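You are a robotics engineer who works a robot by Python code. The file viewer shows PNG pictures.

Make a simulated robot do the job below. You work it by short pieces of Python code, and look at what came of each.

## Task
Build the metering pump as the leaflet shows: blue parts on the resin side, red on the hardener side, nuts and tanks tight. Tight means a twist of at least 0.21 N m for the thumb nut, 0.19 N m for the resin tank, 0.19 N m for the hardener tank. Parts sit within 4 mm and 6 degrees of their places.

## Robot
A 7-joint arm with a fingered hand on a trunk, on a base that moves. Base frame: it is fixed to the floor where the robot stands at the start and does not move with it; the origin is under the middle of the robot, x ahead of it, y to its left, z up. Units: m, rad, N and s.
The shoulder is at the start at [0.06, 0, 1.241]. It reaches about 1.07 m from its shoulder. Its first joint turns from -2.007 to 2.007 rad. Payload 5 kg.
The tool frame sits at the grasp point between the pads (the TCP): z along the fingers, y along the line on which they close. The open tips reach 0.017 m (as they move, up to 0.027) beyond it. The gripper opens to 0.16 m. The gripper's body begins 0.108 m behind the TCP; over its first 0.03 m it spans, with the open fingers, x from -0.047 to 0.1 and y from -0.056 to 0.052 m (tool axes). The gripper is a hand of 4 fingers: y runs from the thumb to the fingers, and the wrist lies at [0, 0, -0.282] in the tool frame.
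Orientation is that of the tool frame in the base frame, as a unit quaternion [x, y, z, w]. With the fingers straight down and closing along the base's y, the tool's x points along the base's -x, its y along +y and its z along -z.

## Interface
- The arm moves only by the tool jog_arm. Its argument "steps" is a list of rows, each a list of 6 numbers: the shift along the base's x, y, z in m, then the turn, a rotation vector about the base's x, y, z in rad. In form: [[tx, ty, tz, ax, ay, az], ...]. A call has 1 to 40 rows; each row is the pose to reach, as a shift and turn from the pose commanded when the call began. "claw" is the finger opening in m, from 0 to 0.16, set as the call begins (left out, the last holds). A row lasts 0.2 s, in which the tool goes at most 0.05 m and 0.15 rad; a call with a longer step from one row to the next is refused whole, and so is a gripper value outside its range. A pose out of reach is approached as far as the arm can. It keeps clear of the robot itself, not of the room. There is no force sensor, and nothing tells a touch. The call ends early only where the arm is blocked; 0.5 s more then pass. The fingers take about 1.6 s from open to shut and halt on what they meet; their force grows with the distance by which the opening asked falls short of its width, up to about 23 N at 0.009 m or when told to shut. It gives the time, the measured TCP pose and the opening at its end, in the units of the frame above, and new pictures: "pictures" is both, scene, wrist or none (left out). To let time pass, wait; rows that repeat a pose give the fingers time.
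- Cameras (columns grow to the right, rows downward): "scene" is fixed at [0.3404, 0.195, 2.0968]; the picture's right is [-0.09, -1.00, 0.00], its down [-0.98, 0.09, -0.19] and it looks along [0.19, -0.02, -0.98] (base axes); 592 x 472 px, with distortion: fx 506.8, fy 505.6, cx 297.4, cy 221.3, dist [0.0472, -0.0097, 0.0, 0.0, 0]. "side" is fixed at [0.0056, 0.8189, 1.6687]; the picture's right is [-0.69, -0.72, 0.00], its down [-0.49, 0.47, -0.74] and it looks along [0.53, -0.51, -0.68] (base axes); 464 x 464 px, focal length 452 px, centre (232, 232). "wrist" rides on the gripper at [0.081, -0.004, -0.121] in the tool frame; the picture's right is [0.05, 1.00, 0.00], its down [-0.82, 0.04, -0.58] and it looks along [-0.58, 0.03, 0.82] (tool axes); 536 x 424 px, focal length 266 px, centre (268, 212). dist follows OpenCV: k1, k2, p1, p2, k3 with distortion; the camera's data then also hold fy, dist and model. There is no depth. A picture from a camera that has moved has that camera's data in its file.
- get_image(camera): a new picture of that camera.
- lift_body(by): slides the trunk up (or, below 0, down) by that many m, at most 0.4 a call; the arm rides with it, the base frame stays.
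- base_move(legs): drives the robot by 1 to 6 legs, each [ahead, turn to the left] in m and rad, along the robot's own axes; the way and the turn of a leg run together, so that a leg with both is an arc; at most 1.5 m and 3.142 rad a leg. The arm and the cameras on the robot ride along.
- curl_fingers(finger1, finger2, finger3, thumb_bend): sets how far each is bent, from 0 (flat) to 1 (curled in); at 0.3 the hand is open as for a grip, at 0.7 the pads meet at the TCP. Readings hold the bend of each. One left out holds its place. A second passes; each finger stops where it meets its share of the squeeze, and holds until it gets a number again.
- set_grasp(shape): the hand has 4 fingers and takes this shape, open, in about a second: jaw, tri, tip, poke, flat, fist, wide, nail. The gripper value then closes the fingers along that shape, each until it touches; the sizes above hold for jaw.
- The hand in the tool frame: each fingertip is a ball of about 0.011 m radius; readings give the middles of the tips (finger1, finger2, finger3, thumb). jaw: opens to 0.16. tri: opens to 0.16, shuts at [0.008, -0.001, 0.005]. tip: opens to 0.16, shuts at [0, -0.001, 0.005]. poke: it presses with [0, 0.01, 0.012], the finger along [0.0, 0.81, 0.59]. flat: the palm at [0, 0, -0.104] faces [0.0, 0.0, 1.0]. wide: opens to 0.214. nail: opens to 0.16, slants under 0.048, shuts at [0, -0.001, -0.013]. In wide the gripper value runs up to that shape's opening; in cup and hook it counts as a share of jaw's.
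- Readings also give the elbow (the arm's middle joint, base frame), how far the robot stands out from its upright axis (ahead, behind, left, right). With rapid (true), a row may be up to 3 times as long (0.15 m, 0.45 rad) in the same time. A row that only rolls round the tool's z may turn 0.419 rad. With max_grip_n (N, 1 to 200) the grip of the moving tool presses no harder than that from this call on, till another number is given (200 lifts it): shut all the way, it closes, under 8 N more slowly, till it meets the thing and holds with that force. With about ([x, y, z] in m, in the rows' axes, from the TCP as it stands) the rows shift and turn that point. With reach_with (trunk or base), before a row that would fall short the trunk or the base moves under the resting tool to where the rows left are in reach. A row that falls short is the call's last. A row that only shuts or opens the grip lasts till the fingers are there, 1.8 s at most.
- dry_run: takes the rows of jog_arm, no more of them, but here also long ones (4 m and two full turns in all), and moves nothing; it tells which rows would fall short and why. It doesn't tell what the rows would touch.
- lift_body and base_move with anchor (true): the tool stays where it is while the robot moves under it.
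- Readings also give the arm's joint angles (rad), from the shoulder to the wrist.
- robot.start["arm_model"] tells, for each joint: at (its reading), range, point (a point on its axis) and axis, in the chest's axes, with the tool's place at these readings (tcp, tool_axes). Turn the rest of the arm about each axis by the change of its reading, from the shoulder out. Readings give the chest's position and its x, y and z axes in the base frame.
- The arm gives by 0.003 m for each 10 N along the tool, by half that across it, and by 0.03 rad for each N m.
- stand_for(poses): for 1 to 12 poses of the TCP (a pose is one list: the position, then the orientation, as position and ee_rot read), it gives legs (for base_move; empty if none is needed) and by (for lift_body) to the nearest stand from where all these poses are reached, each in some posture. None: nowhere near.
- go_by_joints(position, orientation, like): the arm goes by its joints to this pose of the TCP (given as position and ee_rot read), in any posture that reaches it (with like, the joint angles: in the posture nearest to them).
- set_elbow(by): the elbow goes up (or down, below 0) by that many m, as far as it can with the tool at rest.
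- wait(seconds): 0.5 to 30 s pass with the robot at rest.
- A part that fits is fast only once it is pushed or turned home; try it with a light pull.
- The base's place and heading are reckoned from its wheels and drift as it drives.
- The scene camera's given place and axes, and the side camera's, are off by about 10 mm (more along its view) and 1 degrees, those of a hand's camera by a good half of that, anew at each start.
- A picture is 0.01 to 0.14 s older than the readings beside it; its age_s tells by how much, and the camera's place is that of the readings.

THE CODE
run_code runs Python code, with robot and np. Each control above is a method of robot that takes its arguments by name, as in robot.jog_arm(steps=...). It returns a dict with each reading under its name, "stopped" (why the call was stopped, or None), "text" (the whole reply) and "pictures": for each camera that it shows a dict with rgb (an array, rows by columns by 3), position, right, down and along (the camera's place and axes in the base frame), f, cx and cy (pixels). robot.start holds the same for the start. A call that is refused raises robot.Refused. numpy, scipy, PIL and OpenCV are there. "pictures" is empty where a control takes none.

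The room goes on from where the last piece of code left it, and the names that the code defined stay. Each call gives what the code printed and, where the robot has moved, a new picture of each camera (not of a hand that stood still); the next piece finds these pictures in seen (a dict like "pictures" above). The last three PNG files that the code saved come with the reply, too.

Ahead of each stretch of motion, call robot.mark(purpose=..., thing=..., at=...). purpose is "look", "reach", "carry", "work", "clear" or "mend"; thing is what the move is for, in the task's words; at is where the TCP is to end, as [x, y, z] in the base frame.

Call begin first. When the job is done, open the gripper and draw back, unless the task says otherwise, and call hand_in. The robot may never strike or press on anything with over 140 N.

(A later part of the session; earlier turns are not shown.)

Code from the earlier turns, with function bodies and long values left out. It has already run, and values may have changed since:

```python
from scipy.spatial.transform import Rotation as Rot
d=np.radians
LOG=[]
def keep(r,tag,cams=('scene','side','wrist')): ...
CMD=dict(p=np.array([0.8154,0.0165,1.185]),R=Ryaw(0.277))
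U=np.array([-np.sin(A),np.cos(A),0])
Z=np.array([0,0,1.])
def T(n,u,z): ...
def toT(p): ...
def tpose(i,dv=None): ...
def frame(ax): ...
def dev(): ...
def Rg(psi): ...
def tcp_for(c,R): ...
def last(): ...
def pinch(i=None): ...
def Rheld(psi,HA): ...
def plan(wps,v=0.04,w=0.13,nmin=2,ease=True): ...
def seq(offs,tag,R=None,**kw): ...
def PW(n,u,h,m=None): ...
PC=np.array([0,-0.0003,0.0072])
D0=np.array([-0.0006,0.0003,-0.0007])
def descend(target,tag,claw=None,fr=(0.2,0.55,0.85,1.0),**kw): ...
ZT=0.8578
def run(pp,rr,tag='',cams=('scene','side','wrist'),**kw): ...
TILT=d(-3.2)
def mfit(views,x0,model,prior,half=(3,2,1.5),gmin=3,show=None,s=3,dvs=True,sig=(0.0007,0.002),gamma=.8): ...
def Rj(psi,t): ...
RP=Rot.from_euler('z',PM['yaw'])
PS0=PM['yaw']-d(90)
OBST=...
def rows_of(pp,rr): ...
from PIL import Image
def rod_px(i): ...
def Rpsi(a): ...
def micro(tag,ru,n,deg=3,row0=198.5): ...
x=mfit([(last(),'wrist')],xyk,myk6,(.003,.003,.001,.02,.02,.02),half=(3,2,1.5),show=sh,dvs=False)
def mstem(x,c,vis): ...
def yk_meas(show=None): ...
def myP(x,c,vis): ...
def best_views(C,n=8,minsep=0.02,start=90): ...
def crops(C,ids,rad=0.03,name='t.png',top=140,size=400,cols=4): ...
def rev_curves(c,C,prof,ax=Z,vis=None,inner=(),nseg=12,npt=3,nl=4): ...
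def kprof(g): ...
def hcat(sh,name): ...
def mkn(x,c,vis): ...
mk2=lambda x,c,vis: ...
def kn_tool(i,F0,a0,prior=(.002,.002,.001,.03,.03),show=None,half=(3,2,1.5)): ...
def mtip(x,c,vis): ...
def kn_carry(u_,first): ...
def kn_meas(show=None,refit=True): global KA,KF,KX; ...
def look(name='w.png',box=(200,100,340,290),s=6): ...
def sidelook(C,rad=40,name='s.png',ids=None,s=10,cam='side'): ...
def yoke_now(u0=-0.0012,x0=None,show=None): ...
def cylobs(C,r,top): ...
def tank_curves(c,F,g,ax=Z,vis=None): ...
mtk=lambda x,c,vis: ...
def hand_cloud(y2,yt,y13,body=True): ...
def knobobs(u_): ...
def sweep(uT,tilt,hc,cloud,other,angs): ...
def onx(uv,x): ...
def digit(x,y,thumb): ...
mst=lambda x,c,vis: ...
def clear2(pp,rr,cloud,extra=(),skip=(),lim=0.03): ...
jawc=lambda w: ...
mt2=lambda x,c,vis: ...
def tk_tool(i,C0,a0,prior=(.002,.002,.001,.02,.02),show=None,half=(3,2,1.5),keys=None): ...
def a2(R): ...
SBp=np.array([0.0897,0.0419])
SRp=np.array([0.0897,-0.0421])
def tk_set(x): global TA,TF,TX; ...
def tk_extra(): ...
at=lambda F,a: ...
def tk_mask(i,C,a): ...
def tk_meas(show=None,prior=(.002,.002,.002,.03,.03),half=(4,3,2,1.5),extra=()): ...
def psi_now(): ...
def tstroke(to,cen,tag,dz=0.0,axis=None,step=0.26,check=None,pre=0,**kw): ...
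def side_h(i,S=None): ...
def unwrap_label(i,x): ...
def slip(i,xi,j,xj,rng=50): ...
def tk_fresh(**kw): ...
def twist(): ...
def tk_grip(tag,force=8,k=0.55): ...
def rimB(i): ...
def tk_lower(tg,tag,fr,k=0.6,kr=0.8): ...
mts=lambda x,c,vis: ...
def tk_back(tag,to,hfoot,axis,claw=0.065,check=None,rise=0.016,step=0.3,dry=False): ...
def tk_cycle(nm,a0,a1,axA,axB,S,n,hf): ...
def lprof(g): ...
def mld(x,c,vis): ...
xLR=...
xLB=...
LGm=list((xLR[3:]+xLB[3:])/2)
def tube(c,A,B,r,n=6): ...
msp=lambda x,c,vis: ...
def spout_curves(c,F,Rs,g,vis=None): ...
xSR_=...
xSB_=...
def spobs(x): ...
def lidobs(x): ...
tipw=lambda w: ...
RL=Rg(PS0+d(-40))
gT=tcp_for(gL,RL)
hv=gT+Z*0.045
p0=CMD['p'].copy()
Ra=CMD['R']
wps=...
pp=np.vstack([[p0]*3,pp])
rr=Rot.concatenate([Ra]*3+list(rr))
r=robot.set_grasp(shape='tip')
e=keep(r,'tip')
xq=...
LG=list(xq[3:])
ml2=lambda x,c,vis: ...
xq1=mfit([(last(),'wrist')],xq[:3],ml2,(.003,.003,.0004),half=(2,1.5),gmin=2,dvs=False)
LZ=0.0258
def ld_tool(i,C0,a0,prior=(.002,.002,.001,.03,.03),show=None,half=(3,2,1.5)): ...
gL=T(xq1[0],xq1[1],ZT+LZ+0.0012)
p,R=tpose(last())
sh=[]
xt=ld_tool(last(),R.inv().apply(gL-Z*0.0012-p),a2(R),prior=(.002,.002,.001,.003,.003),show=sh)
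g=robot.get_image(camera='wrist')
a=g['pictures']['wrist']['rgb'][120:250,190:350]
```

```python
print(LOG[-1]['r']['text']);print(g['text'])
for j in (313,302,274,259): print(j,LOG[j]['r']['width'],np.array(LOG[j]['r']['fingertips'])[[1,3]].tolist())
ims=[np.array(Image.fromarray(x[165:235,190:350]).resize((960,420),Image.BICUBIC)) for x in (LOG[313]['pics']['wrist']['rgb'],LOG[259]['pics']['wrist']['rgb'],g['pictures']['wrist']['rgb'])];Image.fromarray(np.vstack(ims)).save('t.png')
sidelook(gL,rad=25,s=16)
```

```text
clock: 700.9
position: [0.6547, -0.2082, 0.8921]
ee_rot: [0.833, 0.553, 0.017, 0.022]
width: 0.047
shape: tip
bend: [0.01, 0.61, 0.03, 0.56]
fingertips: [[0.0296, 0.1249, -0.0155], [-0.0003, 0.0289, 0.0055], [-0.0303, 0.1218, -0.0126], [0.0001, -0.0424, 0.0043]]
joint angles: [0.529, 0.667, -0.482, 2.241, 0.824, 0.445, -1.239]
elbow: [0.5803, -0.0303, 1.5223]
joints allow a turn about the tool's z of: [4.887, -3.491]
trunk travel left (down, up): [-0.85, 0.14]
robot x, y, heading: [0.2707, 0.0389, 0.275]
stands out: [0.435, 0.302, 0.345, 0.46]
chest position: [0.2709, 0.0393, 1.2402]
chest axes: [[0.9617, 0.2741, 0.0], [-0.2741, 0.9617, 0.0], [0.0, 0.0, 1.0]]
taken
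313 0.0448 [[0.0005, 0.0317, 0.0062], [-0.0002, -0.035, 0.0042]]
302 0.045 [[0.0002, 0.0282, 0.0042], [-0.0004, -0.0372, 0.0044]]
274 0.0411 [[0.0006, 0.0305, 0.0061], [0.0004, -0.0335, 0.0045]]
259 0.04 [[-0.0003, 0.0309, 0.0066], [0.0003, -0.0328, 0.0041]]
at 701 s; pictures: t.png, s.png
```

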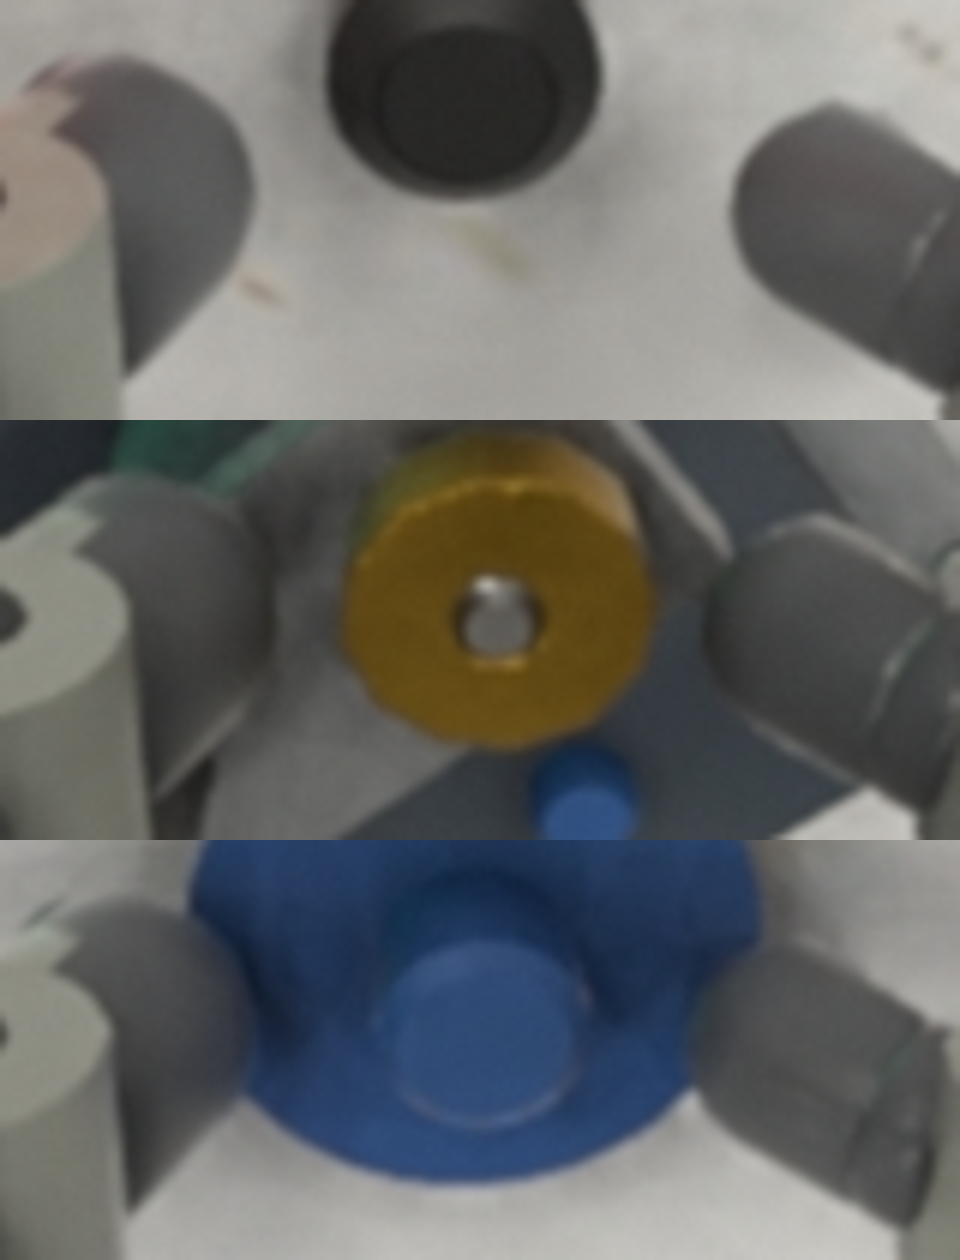

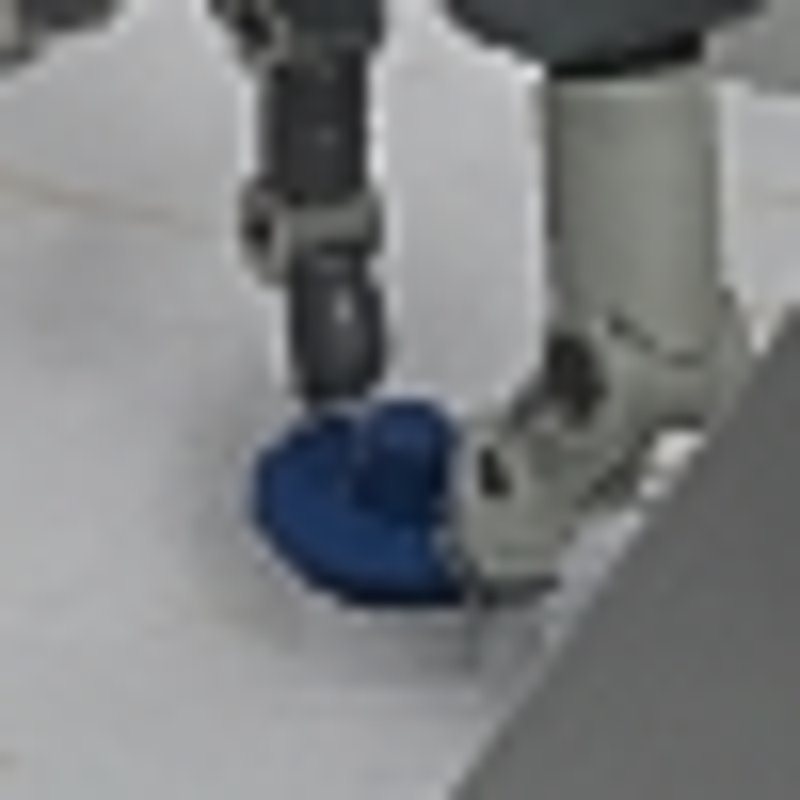

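```python
import inspect
for i in range(last()-4,last()+1):
    e=LOG[i]; print(i,e.get('tag'),{k:(np.round(v,4) if isinstance(v,np.ndarray) else v) for k,v in e.items() if k not in('pics','cR','r')})
print(LOG[last()].keys())
print(CMD['p'],toT(CMD['p']),psi_now(),TILT,D0)
Image.fromarray(LOG[last()]['pics']['wrist']['rgb']).resize((1072,848),Image.BICUBIC).save('w.png')
Image.fromarray(LOG[last()]['pics']['scene']['rgb']).resize((1184,944),Image.BICUBIC).save('s.png')
Image.fromarray(LOG[last()]['pics']['side']['rgb']).resize((928,928),Image.BICUBIC).save('d.png')
```

```text
383 tankR tighten {'tag': 'tankR tighten', 'pos': array([0.7015, 0.3089, 1.0227]), 'quat': array([ 0.916,  0.397, -0.021, -0.053]), 'cp': array([0.6997, 0.308 , 1.022 ]), 'mask': array([[0, 0, 0, ..., 0, 0, 0],
       [0, 0, 0, ..., 0, 0, 0],
       [0, 0, 0, ..., 0, 0, 0],
       ...,
       [1, 1, 1, ..., 1, 1, 1],
       [1, 1, 1, ..., 1, 1, 1],
       [1, 1, 1, ..., 1, 1, 1]], shape=(424, 536), dtype=uint8), 'tp': (array([0.7019, 0.3083, 1.0224]), Rotation.from_matrix(array([[ 0.683 ,  0.726 , -0.0807],
                            [ 0.7304, -0.6781,  0.0813],
                            [ 0.0043, -0.1144, -0.9934]])))}
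384 tankR tighten {'tag': 'tankR tighten', 'pos': array([0.7026, 0.3096, 1.022 ]), 'quat': array([ 0.951,  0.304, -0.013, -0.051]), 'cp': array([0.699, 0.308, 1.022]), 'mask': array([[0, 0, 0, ..., 0, 0, 0],
       [0, 0, 0, ..., 0, 0, 0],
       [0, 0, 0, ..., 0, 0, 0],
       ...,
       [1, 1, 1, ..., 1, 1, 1],
       [1, 1, 1, ..., 1, 1, 1],
       [1, 1, 1, ..., 1, 1, 1]], shape=(424, 536), dtype=uint8), 'tp': (array([0.7025, 0.3102, 1.0215]), Rotation.from_matrix(array([[ 0.8151,  0.5766, -0.0564],
                            [ 0.5794, -0.81  ,  0.0908],
                            [ 0.0067, -0.1067, -0.9943]])))}
385 lidB hover {'tag': 'lidB hover', 'pos': array([ 0.6582, -0.2078,  0.9354]), 'quat': array([0.833, 0.552, 0.018, 0.021]), 'cp': array([ 0.6554, -0.2067,  0.9353])}
386 tip {'tag': 'tip', 'pos': array([ 0.6583, -0.2075,  0.9358]), 'quat': array([0.833, 0.553, 0.017, 0.022]), 'cp': array([ 0.6554, -0.2067,  0.9353]), 'tp': (array([ 0.6584, -0.2074,  0.9356]), Rotation.from_matrix(array([[ 0.3885,  0.92  ,  0.0518],
                            [ 0.9215, -0.3881, -0.0177],
                            [ 0.0039,  0.0546, -0.9985]]))), 'mask': array([[0, 0, 0, ..., 0, 0, 0],
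       [0, 0, 0, ..., 0, 0, 0],
       [0, 0, 0, ..., 0, 0, 0],
       ...,
       [1, 1, 1, ..., 1, 1, 1],
       [1, 1, 1, ..., 1, 1, 1],
       [1, 1, 1, ..., 1, 1, 1]], shape=(424, 536), dtype=uint8)}
387 lidB straddle {'tag': 'lidB straddle', 'pos': array([ 0.6547, -0.2082,  0.8921]), 'quat': array([0.833, 0.553, 0.017, 0.022]), 'cp': array([ 0.6549, -0.2082,  0.8923]), 'tp': (array([ 0.6552, -0.2089,  0.8919]), Rotation.from_matrix(array([[ 0.3889,  0.9198,  0.0517],
                            [ 0.9213, -0.3885, -0.0183],
                            [ 0.0032,  0.0548, -0.9985]]))), 'mask': array([[0, 0, 0, ..., 0, 0, 0],
       [0, 0, 0, ..., 0, 0, 0],
       [0, 0, 0, ..., 0, 0, 0],
       ...,
       [1, 1, 1, ..., 1, 1, 1],
       [1, 1, 1, ..., 1, 1, 1],
       [1, 1, 1, ..., 1, 1, 1]], shape=(424, 536), dtype=uint8)}
dict_keys(['tag', 'pos', 'quat', 'pics', 'r', 'cp', 'cR', 'tp', 'mask'])
[ 0.6549 -0.2082  0.8923] [ 0.5688 -0.3856  0.8923] -40.00000000000001 -0.05585053606381855 [-0.0006  0.0003 -0.0007]
at 701 s; pictures: w.png, s.png, d.png
```

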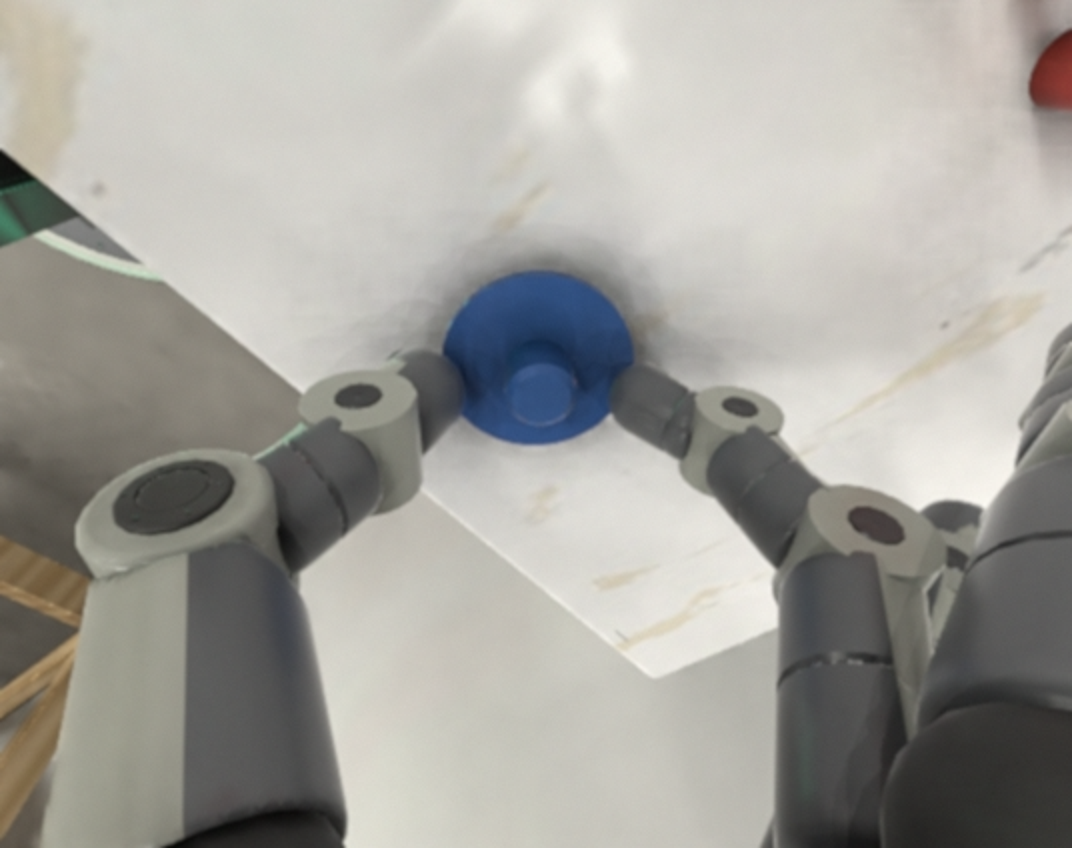

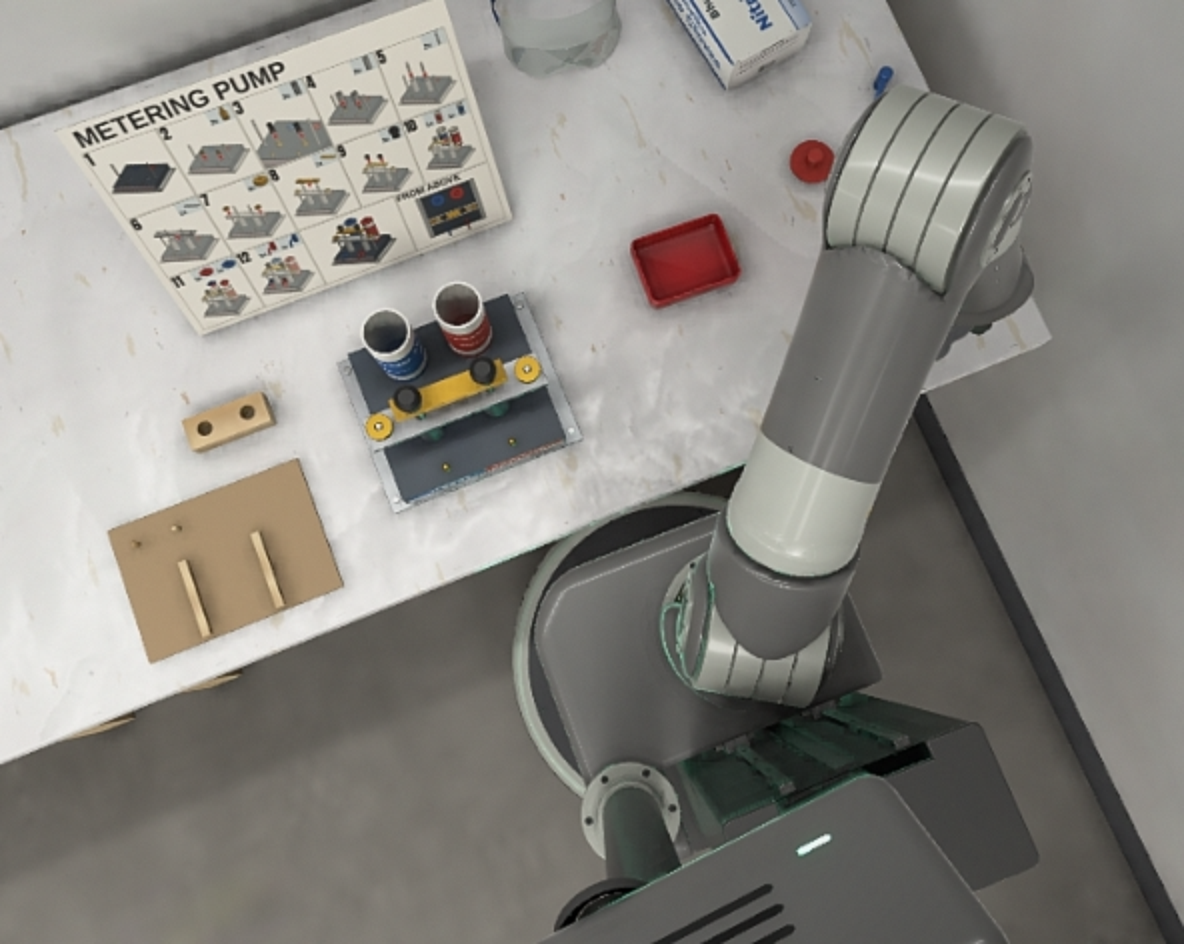

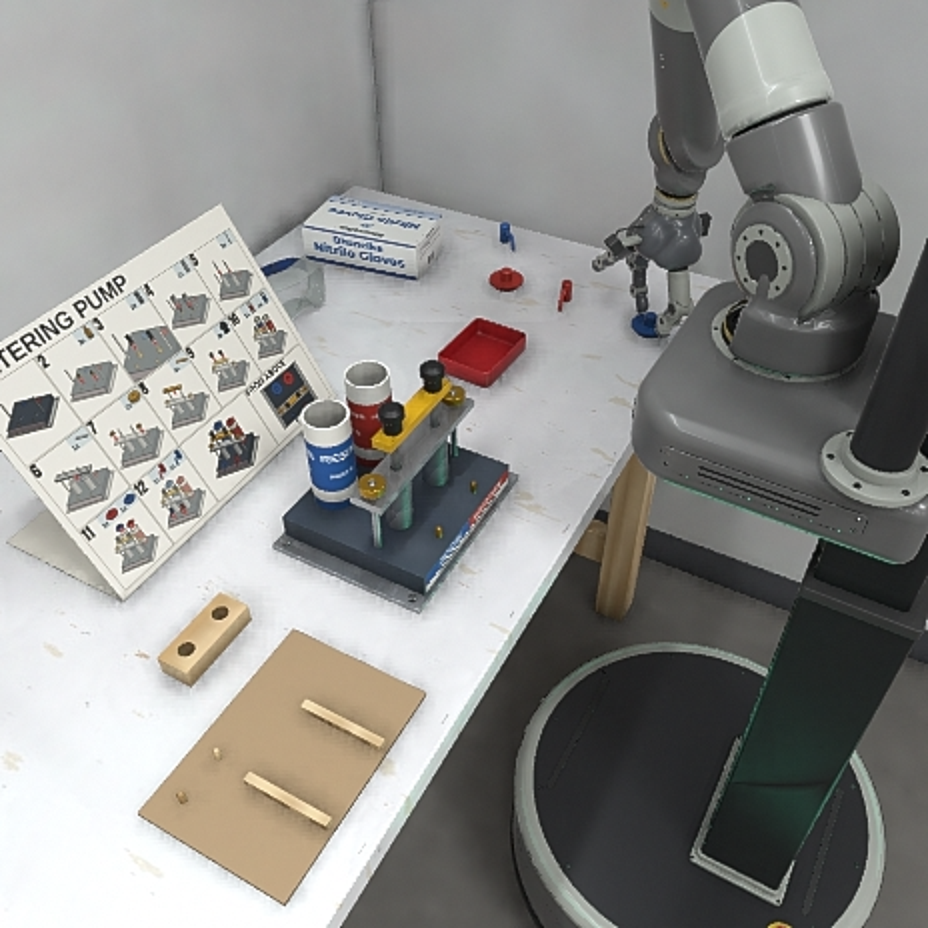

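```python
for i in (385,386,387): print({k:v for k,v in LOG[i]['r'].items() if k not in('text',)})
sidelook(T(0.5695,-0.385,0.88),rad=30,name='s.png',s=14)
look('w.png',box=(190,120,350,250),s=7)
```

```text
{'stopped': None, 'clock': 697.9, 'position': [0.6582, -0.2078, 0.9354], 'ee_rot': [0.833, 0.552, 0.018, 0.021], 'width': 0.0634, 'shape': 'jaw', 'bend': [0.54, 0.54, 0.54, 0.54], 'fingertips': [[0.0296, 0.0418, 0.006], [-0.0001, 0.0425, 0.007], [-0.0296, 0.0414, 0.006], [-0.0008, -0.0458, 0.0035]], 'joint angles': [0.429, 0.578, -0.595, 2.25, 0.654, 0.546, -1.126], 'elbow': [0.5608, -0.0044, 1.5486], "joints allow a turn about the tool's z of": [4.887, -3.491], 'trunk travel left (down, up)': [-0.85, 0.14], 'robot x, y, heading': [0.2707, 0.0389, 0.275], 'stands out': [0.395, 0.302, 0.345, 0.428], 'chest position': [0.2709, 0.0392, 1.2403], 'chest axes': [[0.9617, 0.2741, 0.0], [-0.2741, 0.9617, 0.0002], [0.0001, -0.0001, 1.0]]}
{'stopped': None, 'clock': 698.8, 'position': [0.6583, -0.2075, 0.9358], 'ee_rot': [0.833, 0.553, 0.017, 0.022], 'width': 0.1599, 'shape': 'tip', 'bend': [0.07, 0.3, 0.07, 0.31], 'fingertips': [[0.03, 0.1195, -0.0096], [-0.0002, 0.0902, 0.0077], [-0.0299, 0.1196, -0.0095], [-0.0004, -0.0901, 0.0066]], 'joint angles': [0.428, 0.576, -0.595, 2.251, 0.658, 0.543, -1.126], 'elbow': [0.5575, -0.0018, 1.5488], 'trunk travel left (down, up)': [-0.85, 0.14], 'robot x, y, heading': [0.2707, 0.0389, 0.275], 'stands out': [0.434, 0.302, 0.345, 0.458], 'chest position': [0.2709, 0.0393, 1.2403], 'chest axes': [[0.9617, 0.274, 0.0], [-0.274, 0.9617, 0.0001], [0.0001, 0.0, 1.0]]}
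{'stopped': None, 'clock': 700.9, 'position': [0.6547, -0.2082, 0.8921], 'ee_rot': [0.833, 0.553, 0.017, 0.022], 'width': 0.047, 'shape': 'tip', 'bend': [0.01, 0.61, 0.03, 0.56], 'fingertips': [[0.0296, 0.1249, -0.0155], [-0.0003, 0.0289, 0.0055], [-0.0303, 0.1218, -0.0126], [0.0001, -0.0424, 0.0043]], 'joint angles': [0.529, 0.667, -0.482, 2.241, 0.824, 0.445, -1.239], 'elbow': [0.5803, -0.0303, 1.5223], "joints allow a turn about the tool's z of": [4.887, -3.491], 'trunk travel left (down, up)': [-0.85, 0.14], 'robot x, y, heading': [0.2707, 0.0389, 0.275], 'stands out': [0.435, 0.302, 0.345, 0.46], 'chest position': [0.2709, 0.0393, 1.2402], 'chest axes': [[0.9617, 0.2741, 0.0], [-0.2741, 0.9617, 0.0], [0.0, 0.0, 1.0]]}
at 701 s; pictures: s.png, w.png
```

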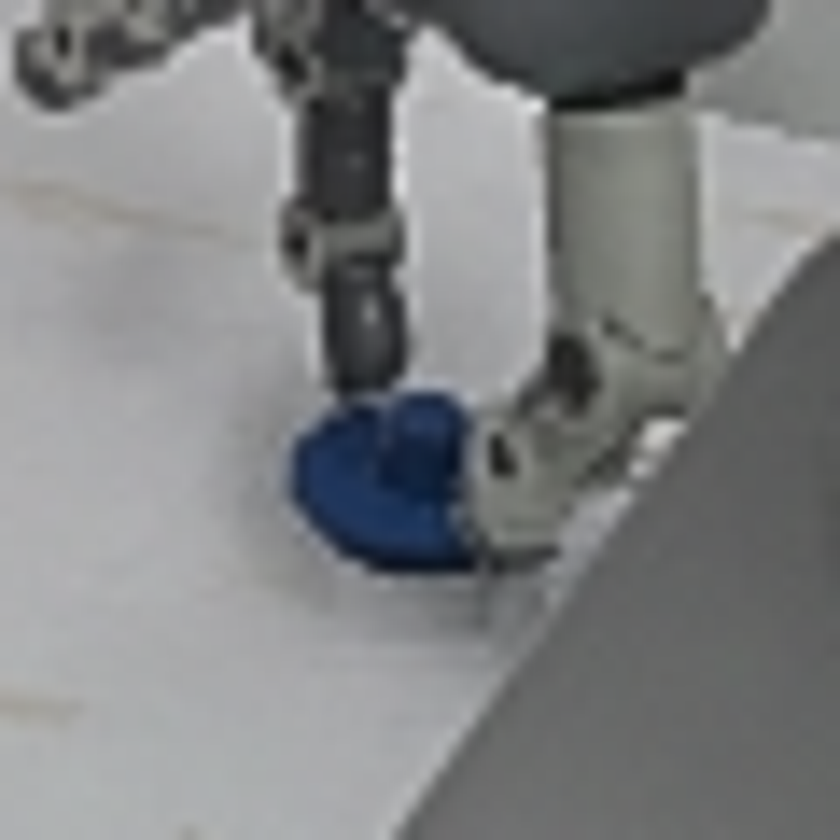

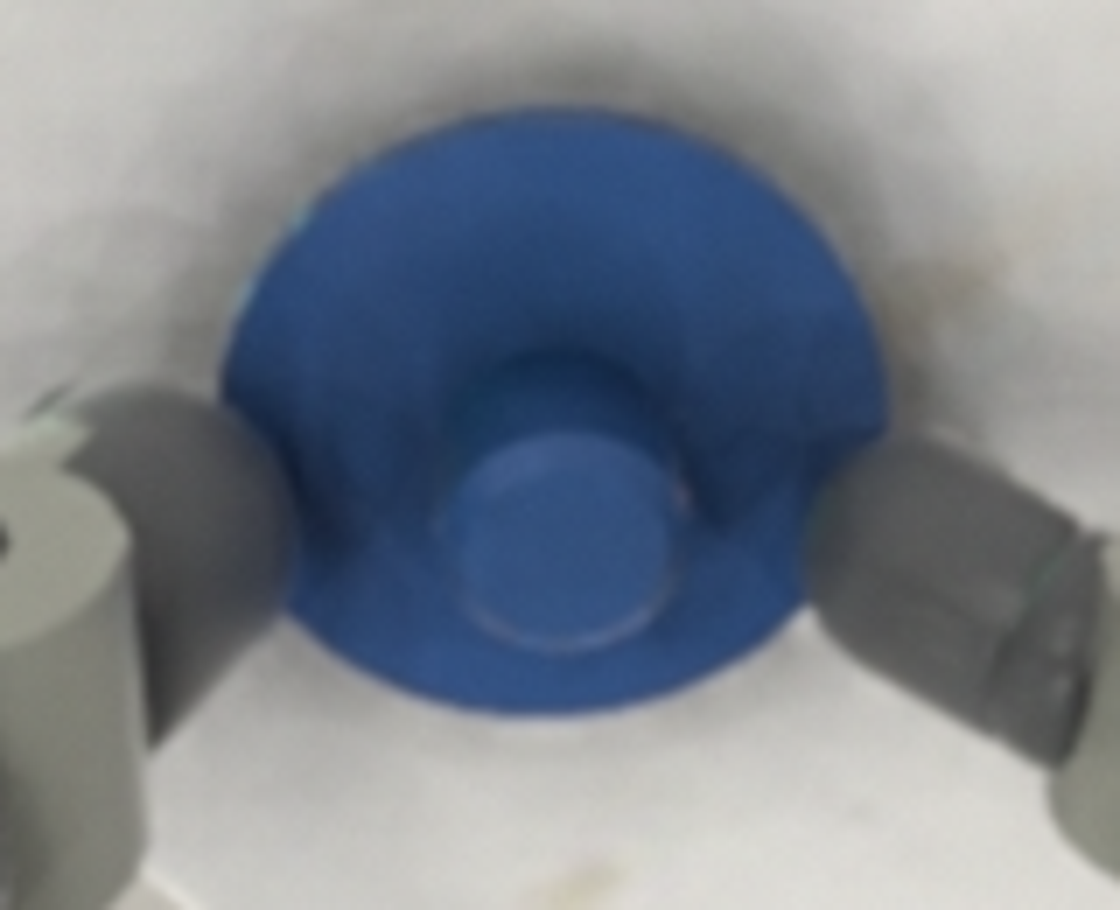

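```python
pc0=pinch()
Rl=Rj(PS0+d(-40),d(-1.5))
robot.mark(purpose='reach',thing='blue lid',at=[float(v) for v in CMD['p']+Z*0.002])
p0=CMD['p'].copy(); pcmd=p0+CMD['R'].apply(PC)
p1=tcp_for(pcmd+Z*0.003,Rl)
run(np.array([p0,p0+(p1-p0)*0.5,p1]),Rot.concatenate([CMD['R'],Rj(PS0+d(-40),d(-2.3)),Rl]),'lidB up',claw=0.052)
print(LOG[-1]['r']['fingertips'],LOG[-1]['r']['width'])
x=ld_tool(last(),[0.0011,-0.0014,0.011],[0,0.03],show='t.png');print(x)
look('w.png',box=(190,120,350,250),s=7)
```

```text
# 388 lidB up pos [ 0.6555 -0.2075  0.8954] w 0.0522 stopped None
   dev mm [0.4 0.8 0.1] rot [ 0.0029 -0.0047  0.002 ] q [0.489, 0.681, -0.524, 2.222, 0.763, 0.499, -1.194] t 702.9
[[0.0301, 0.1206, -0.0118], [0.0, 0.038, 0.006], [-0.0295, 0.121, -0.0116], [0.0009, -0.0395, 0.0038]] 0.0522
mfit [ 0.0003 -0.0006  0.0107  0.0083  0.0245] sd [0.14 0.08 0.27 4.52 4.82] n [97]
Traceback (most recent call last):
  File "code268", line 8, in <module>
    x=ld_tool(last(),[0.0011,-0.0014,0.011],[0,0.03],show='t.png');print(x)
  File "code262", line 6, in ld_tool
    return mfit([(i,'tool')],np.r_[C0,a0],m,prior,half=half,gmin=2,dvs=False,show=show,s=5)
  File "code98", line 57, in mfit
    lo=np.maximum(uv.min(0)-12,0);hi=np.minimum(uv.max(0)+12,rgb.shape[1::-1]);show.append(overlay(rgb,c,[X],(*lo,*hi),s,gamma=gamma))
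                                                                               ^^^^^^^^^^^
AttributeError: 'str' object has no attribute 'append'
at 703 s; pictures: scene, wrist, side
```

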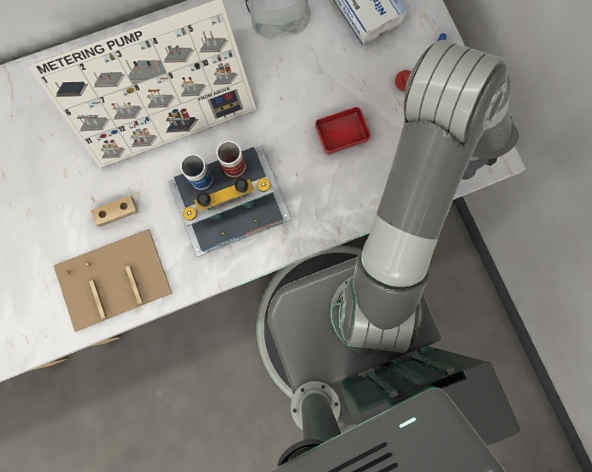

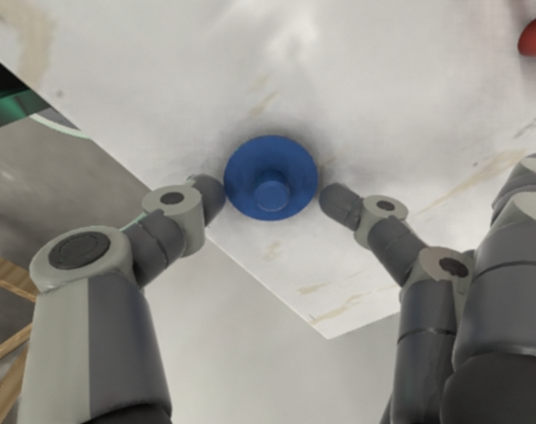

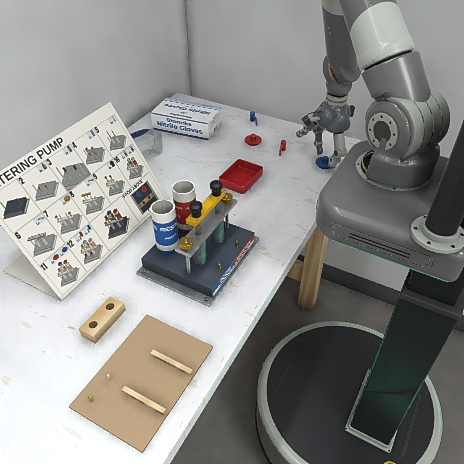

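```python
seq([[0,0,0]]*3+[-Z*0.001,-Z*0.0025],'lidB in',claw=0.027,max_grip_n=10)
print(LOG[-1]['r']['fingertips'],LOG[-1]['r']['width'])
sh=[];x=ld_tool(last(),[0.0003,-0.0006,0.008],[0,0.03],show=sh);print(x);hcat(sh,'t.png')
look('w.png',box=(190,120,350,250),s=7)
```

```text
# 389 lidB in pos [ 0.6556 -0.2083  0.8917] w 0.0267 stopped None
   dev mm [ 0.5 -0.  -1.1] rot [ 0.0029 -0.0047  0.002 ] q [0.494, 0.686, -0.518, 2.218, 0.768, 0.496, -1.197] t 705.0
[[0.0299, 0.1211, -0.0118], [-0.0002, 0.0243, 0.006], [-0.0301, 0.1246, -0.0153], [-0.0002, -0.0257, 0.0042]] 0.0267
mfit [ 0.0003 -0.0012  0.0086  0.0082  0.0215] sd [0.15 0.09 0.29 4.67 6.72] n [78]
[ 0.0003 -0.0012  0.0086  0.0082  0.0215]
at 705 s; pictures: scene, wrist, side, t.png, w.png
```

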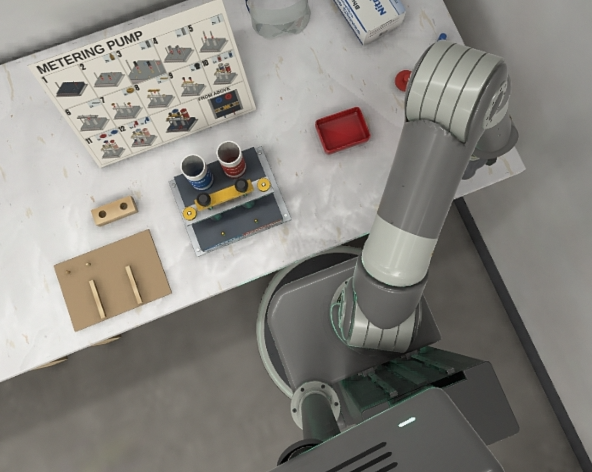

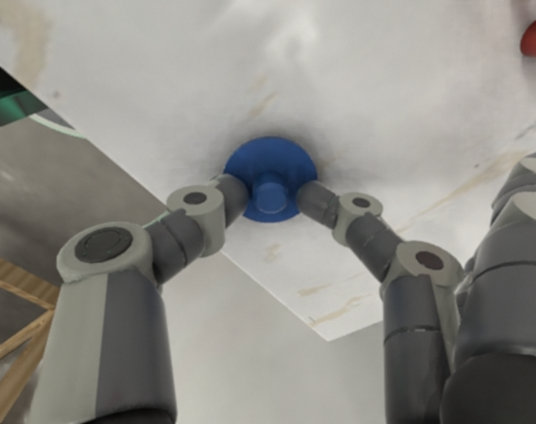

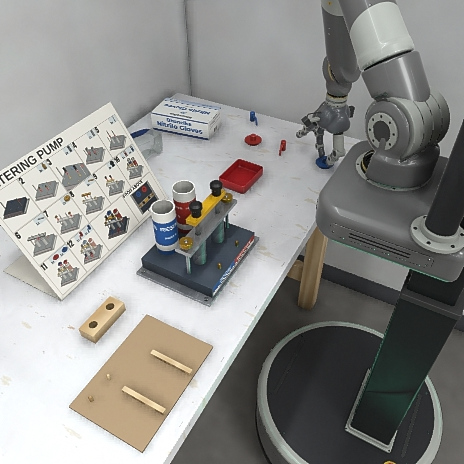

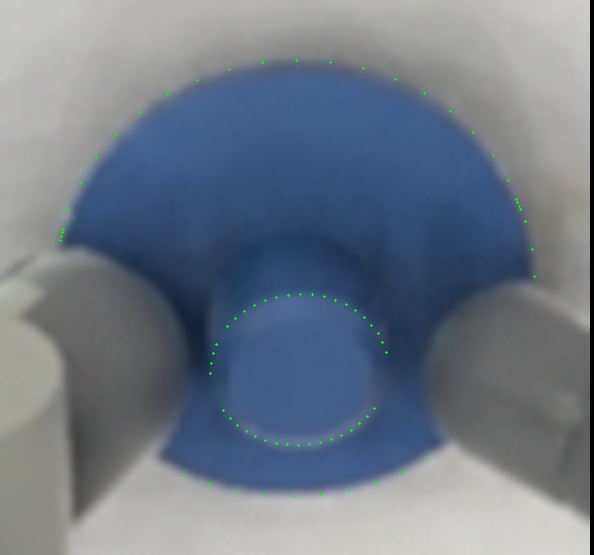

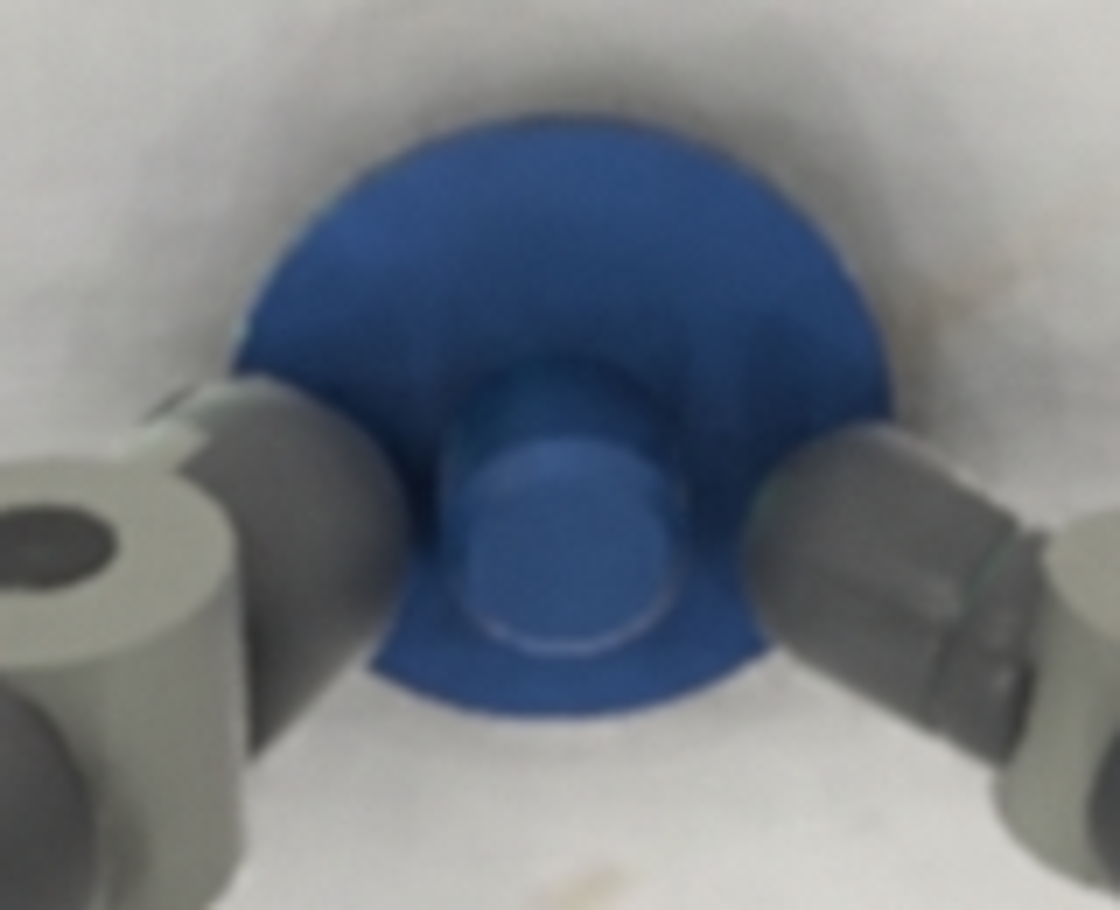

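```python
seq([-Z*0.0015,-Z*0.0025]+[-Z*0.0025]*4,'lidB close',claw=0.0,max_grip_n=6)
print(LOG[-1]['r']['fingertips'],LOG[-1]['r']['width'])
sh=[];x=ld_tool(last(),[0.0003,-0.0012,0.007],[0,0.02],show=sh);print(x);hcat(sh,'t.png')
sidelook(T(0.5695,-0.385,0.88),rad=30,name='s.png',s=14)
```

```text
# 390 lidB close pos [ 0.6562 -0.2078  0.8904] w 0.0169 stopped None
   dev mm [1.1 0.5 0.1] rot [ 0.0046 -0.0036 -0.0008] q [0.496, 0.689, -0.515, 2.217, 0.77, 0.494, -1.197] t 706.6
[[0.0297, 0.1064, -0.0025], [0.0005, 0.017, 0.0064], [-0.0301, 0.1085, -0.0019], [-0.0002, -0.0213, 0.0041]] 0.0169
mfit [ 0.0003 -0.0008  0.0068  0.0093  0.0049] sd [0.16 0.14 0.3  4.83 9.1 ] n [59]
[ 0.0003 -0.0008  0.0068  0.0093  0.0049]
at 707 s; pictures: scene, wrist, side, t.png, s.png
```

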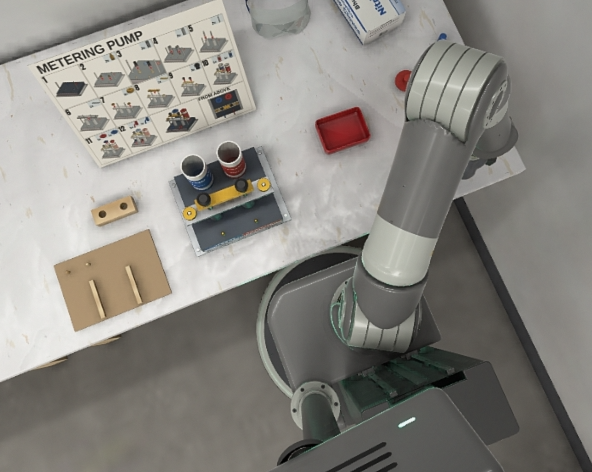

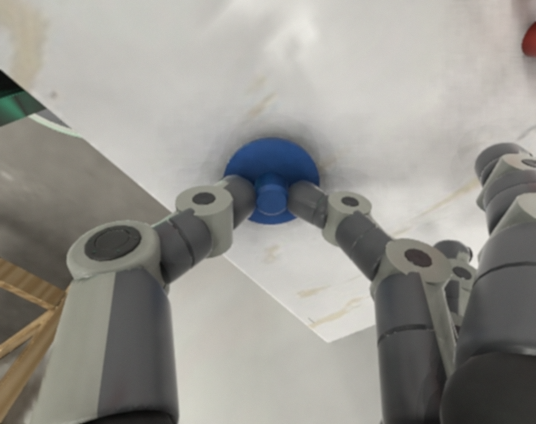

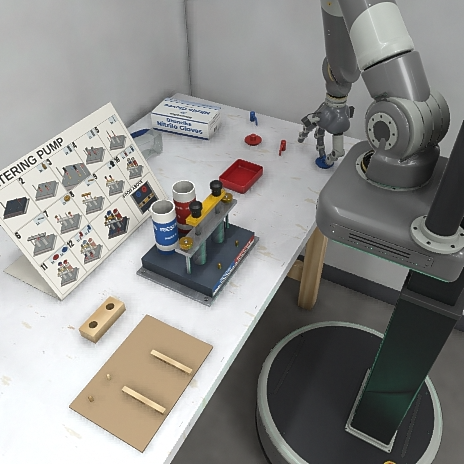

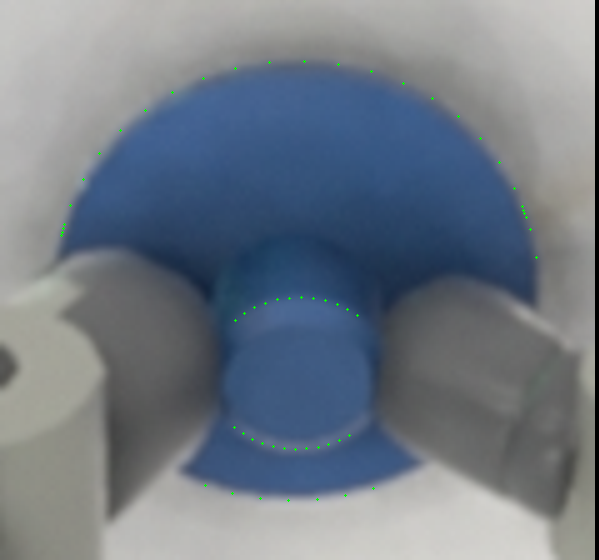

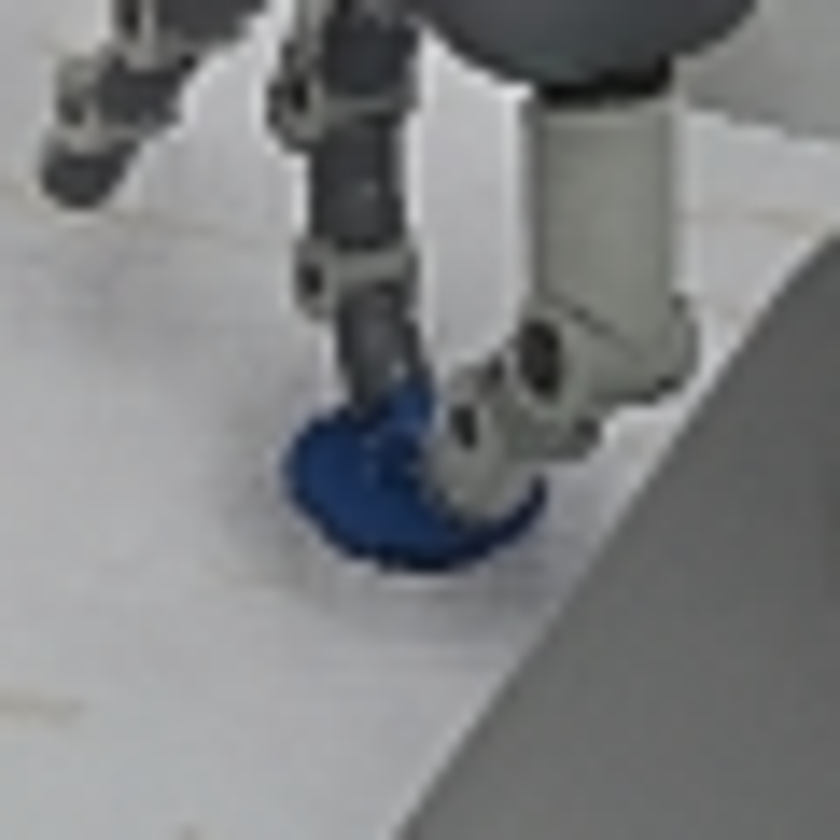

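```python
OBST.pop('lidB',None)
robot.mark(purpose='carry',thing='blue lid',at=[float(v) for v in PW(SBp[0],SBp[1],0.153)])
seq([Z*0.003,Z*0.010,Z*0.022,Z*0.032],'lidB lift')
print(LOG[-1]['r']['fingertips'],LOG[-1]['r']['width'])
sh=[];x=ld_tool(last(),[0.0003,-0.0008,0.007],[0,0.0],show=sh,prior=(.002,.002,.001,.06,.06));print(x);hcat(sh,'t.png')
sidelook(pinch(),rad=30,name='s.png',s=14)
```

```text
# 391 lidB lift pos [ 0.6547 -0.2085  0.9201] w 0.0169 stopped None
   dev mm [-0.4 -0.2 -2.2] rot [ 0.0029 -0.0047 -0.0008] q [0.436, 0.627, -0.59, 2.229, 0.674, 0.557, -1.143] t 707.9
[[0.0295, 0.0971, 0.0038], [0.0005, 0.017, 0.0064], [-0.0301, 0.0947, 0.0039], [0.0004, -0.0222, 0.0019]] 0.0169
mfit [ 0.0002 -0.0012  0.007   0.0087  0.0021] sd [0.15 0.15 0.3  5.04 9.36] n [59]
[ 0.0002 -0.0012  0.007   0.0087  0.0021]
at 708 s; pictures: scene, wrist, side, t.png, s.png
```

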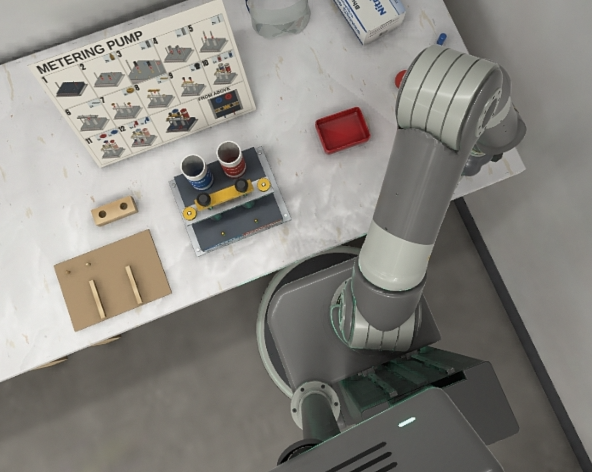

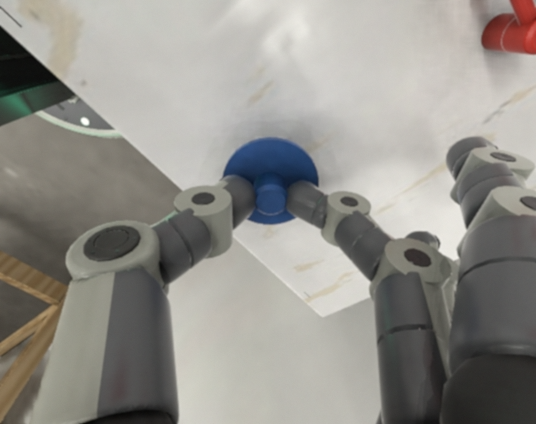

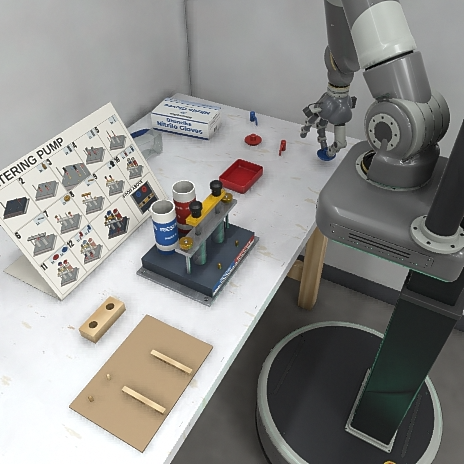

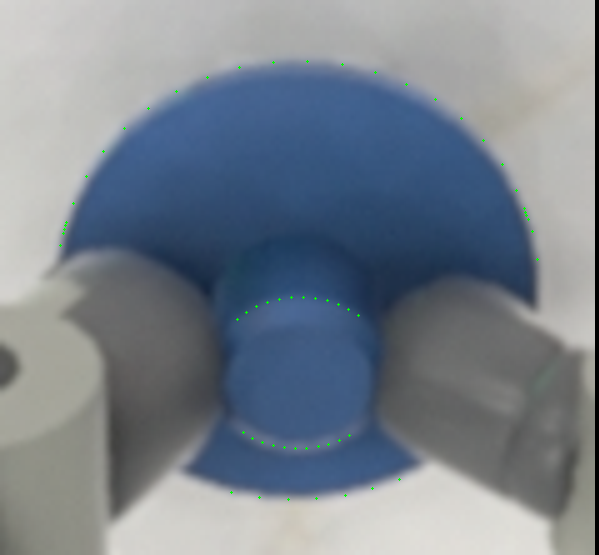

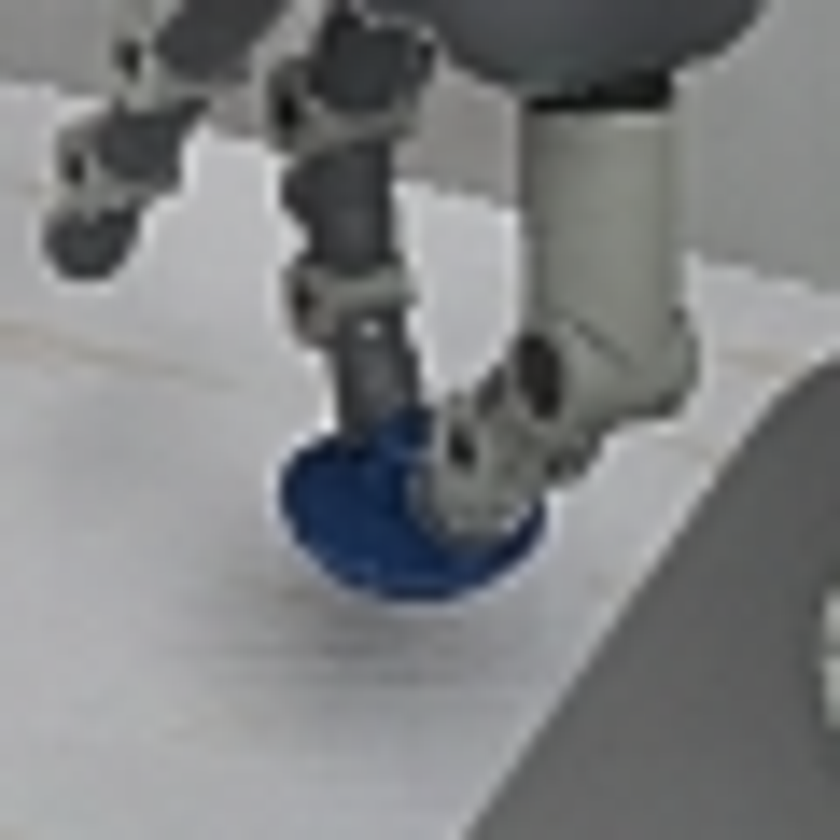

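```python
LX=x.copy();LA=frame([LX[3],LX[4],-1]);LF=LX[:3]-LA*LZ
print(LA,LF,OBST.keys())
def lid_extra(): return [(LF+LA*z+0.025*np.array([np.cos(a),np.sin(a),0]),0.005) for z in (0.004,0.009) for a in np.linspace(0,2*np.pi,12,endpoint=False)]
for ps in (0,15):
    Rb=Rheld(PS0+d(ps),LA)
    ph=PW(SBp[0],SBp[1],0.128+0.009)-Rb.apply(LF)
    wps=[(T(0.60,-0.35,1.00),Rheld(PS0+d(-35),LA)),(T(0.71,-0.15,1.11),Rheld(PS0+d(-15+ps/2),LA)),(ph+Z*0.04-U*0.05,Rb),(ph+Z*0.015,Rb),(ph,Rb)]
    pp,rr=plan(wps,v=0.04)
    print(ps,len(pp),robot.dry_run(steps=rows_of(pp,rr))['text'][:200])
    clear2(pp,rr,tipw(0.017),extra=lid_extra())
    print(' seated');clear2([ph-Z*0.02],Rot.concatenate([Rb]),tipw(0.045),skip=('tankB',))
```

```text
[ 0.0087  0.0021 -1.    ] [-0.     -0.0013  0.0328] dict_keys(['leaflet', 'goggles', 'gloves', 'tray', 'block', 'bridge', 'pisR', 'pisB', 'nutR', 'nutB', 'yoke', 'knB', 'knR', 'tankB', 'tankR', 'spoR', 'spoB', 'lidR'])
0 20 every row is in reach
fingertips at the last pose, as now bent (base frame): [[0.761, 0.448, 1.062], [0.694, 0.395, 1.06], [0.777, 0.39, 1.062], [0.657, 0.384, 1.063]]
  clearance tankB 8 mm at row 19/20 [-0.025, -0.001, 0.029]
  clearance tankR 30 mm at row 19/20 [-0.025, -0.001, 0.029]
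 seated
  clearance knB 15 mm at row 0/1 [0.0, -0.052, -0.031]
15 20 every row is in reach
fingertips at the last pose, as now bent (base frame): [[0.744, 0.468, 1.062], [0.692, 0.4, 1.06], [0.774, 0.416, 1.062], [0.659, 0.379, 1.063]]
  clearance tankB 8 mm at row 19/20 [-0.025, -0.001, 0.029]
 seated
  clearance pisB 30 mm at row 0/1 [0.014, -0.055, -0.011]
  clearance knB 17 mm at row 0/1 [0.016, -0.071, -0.038]
at 708 s; pictures: scene, wrist, side
```

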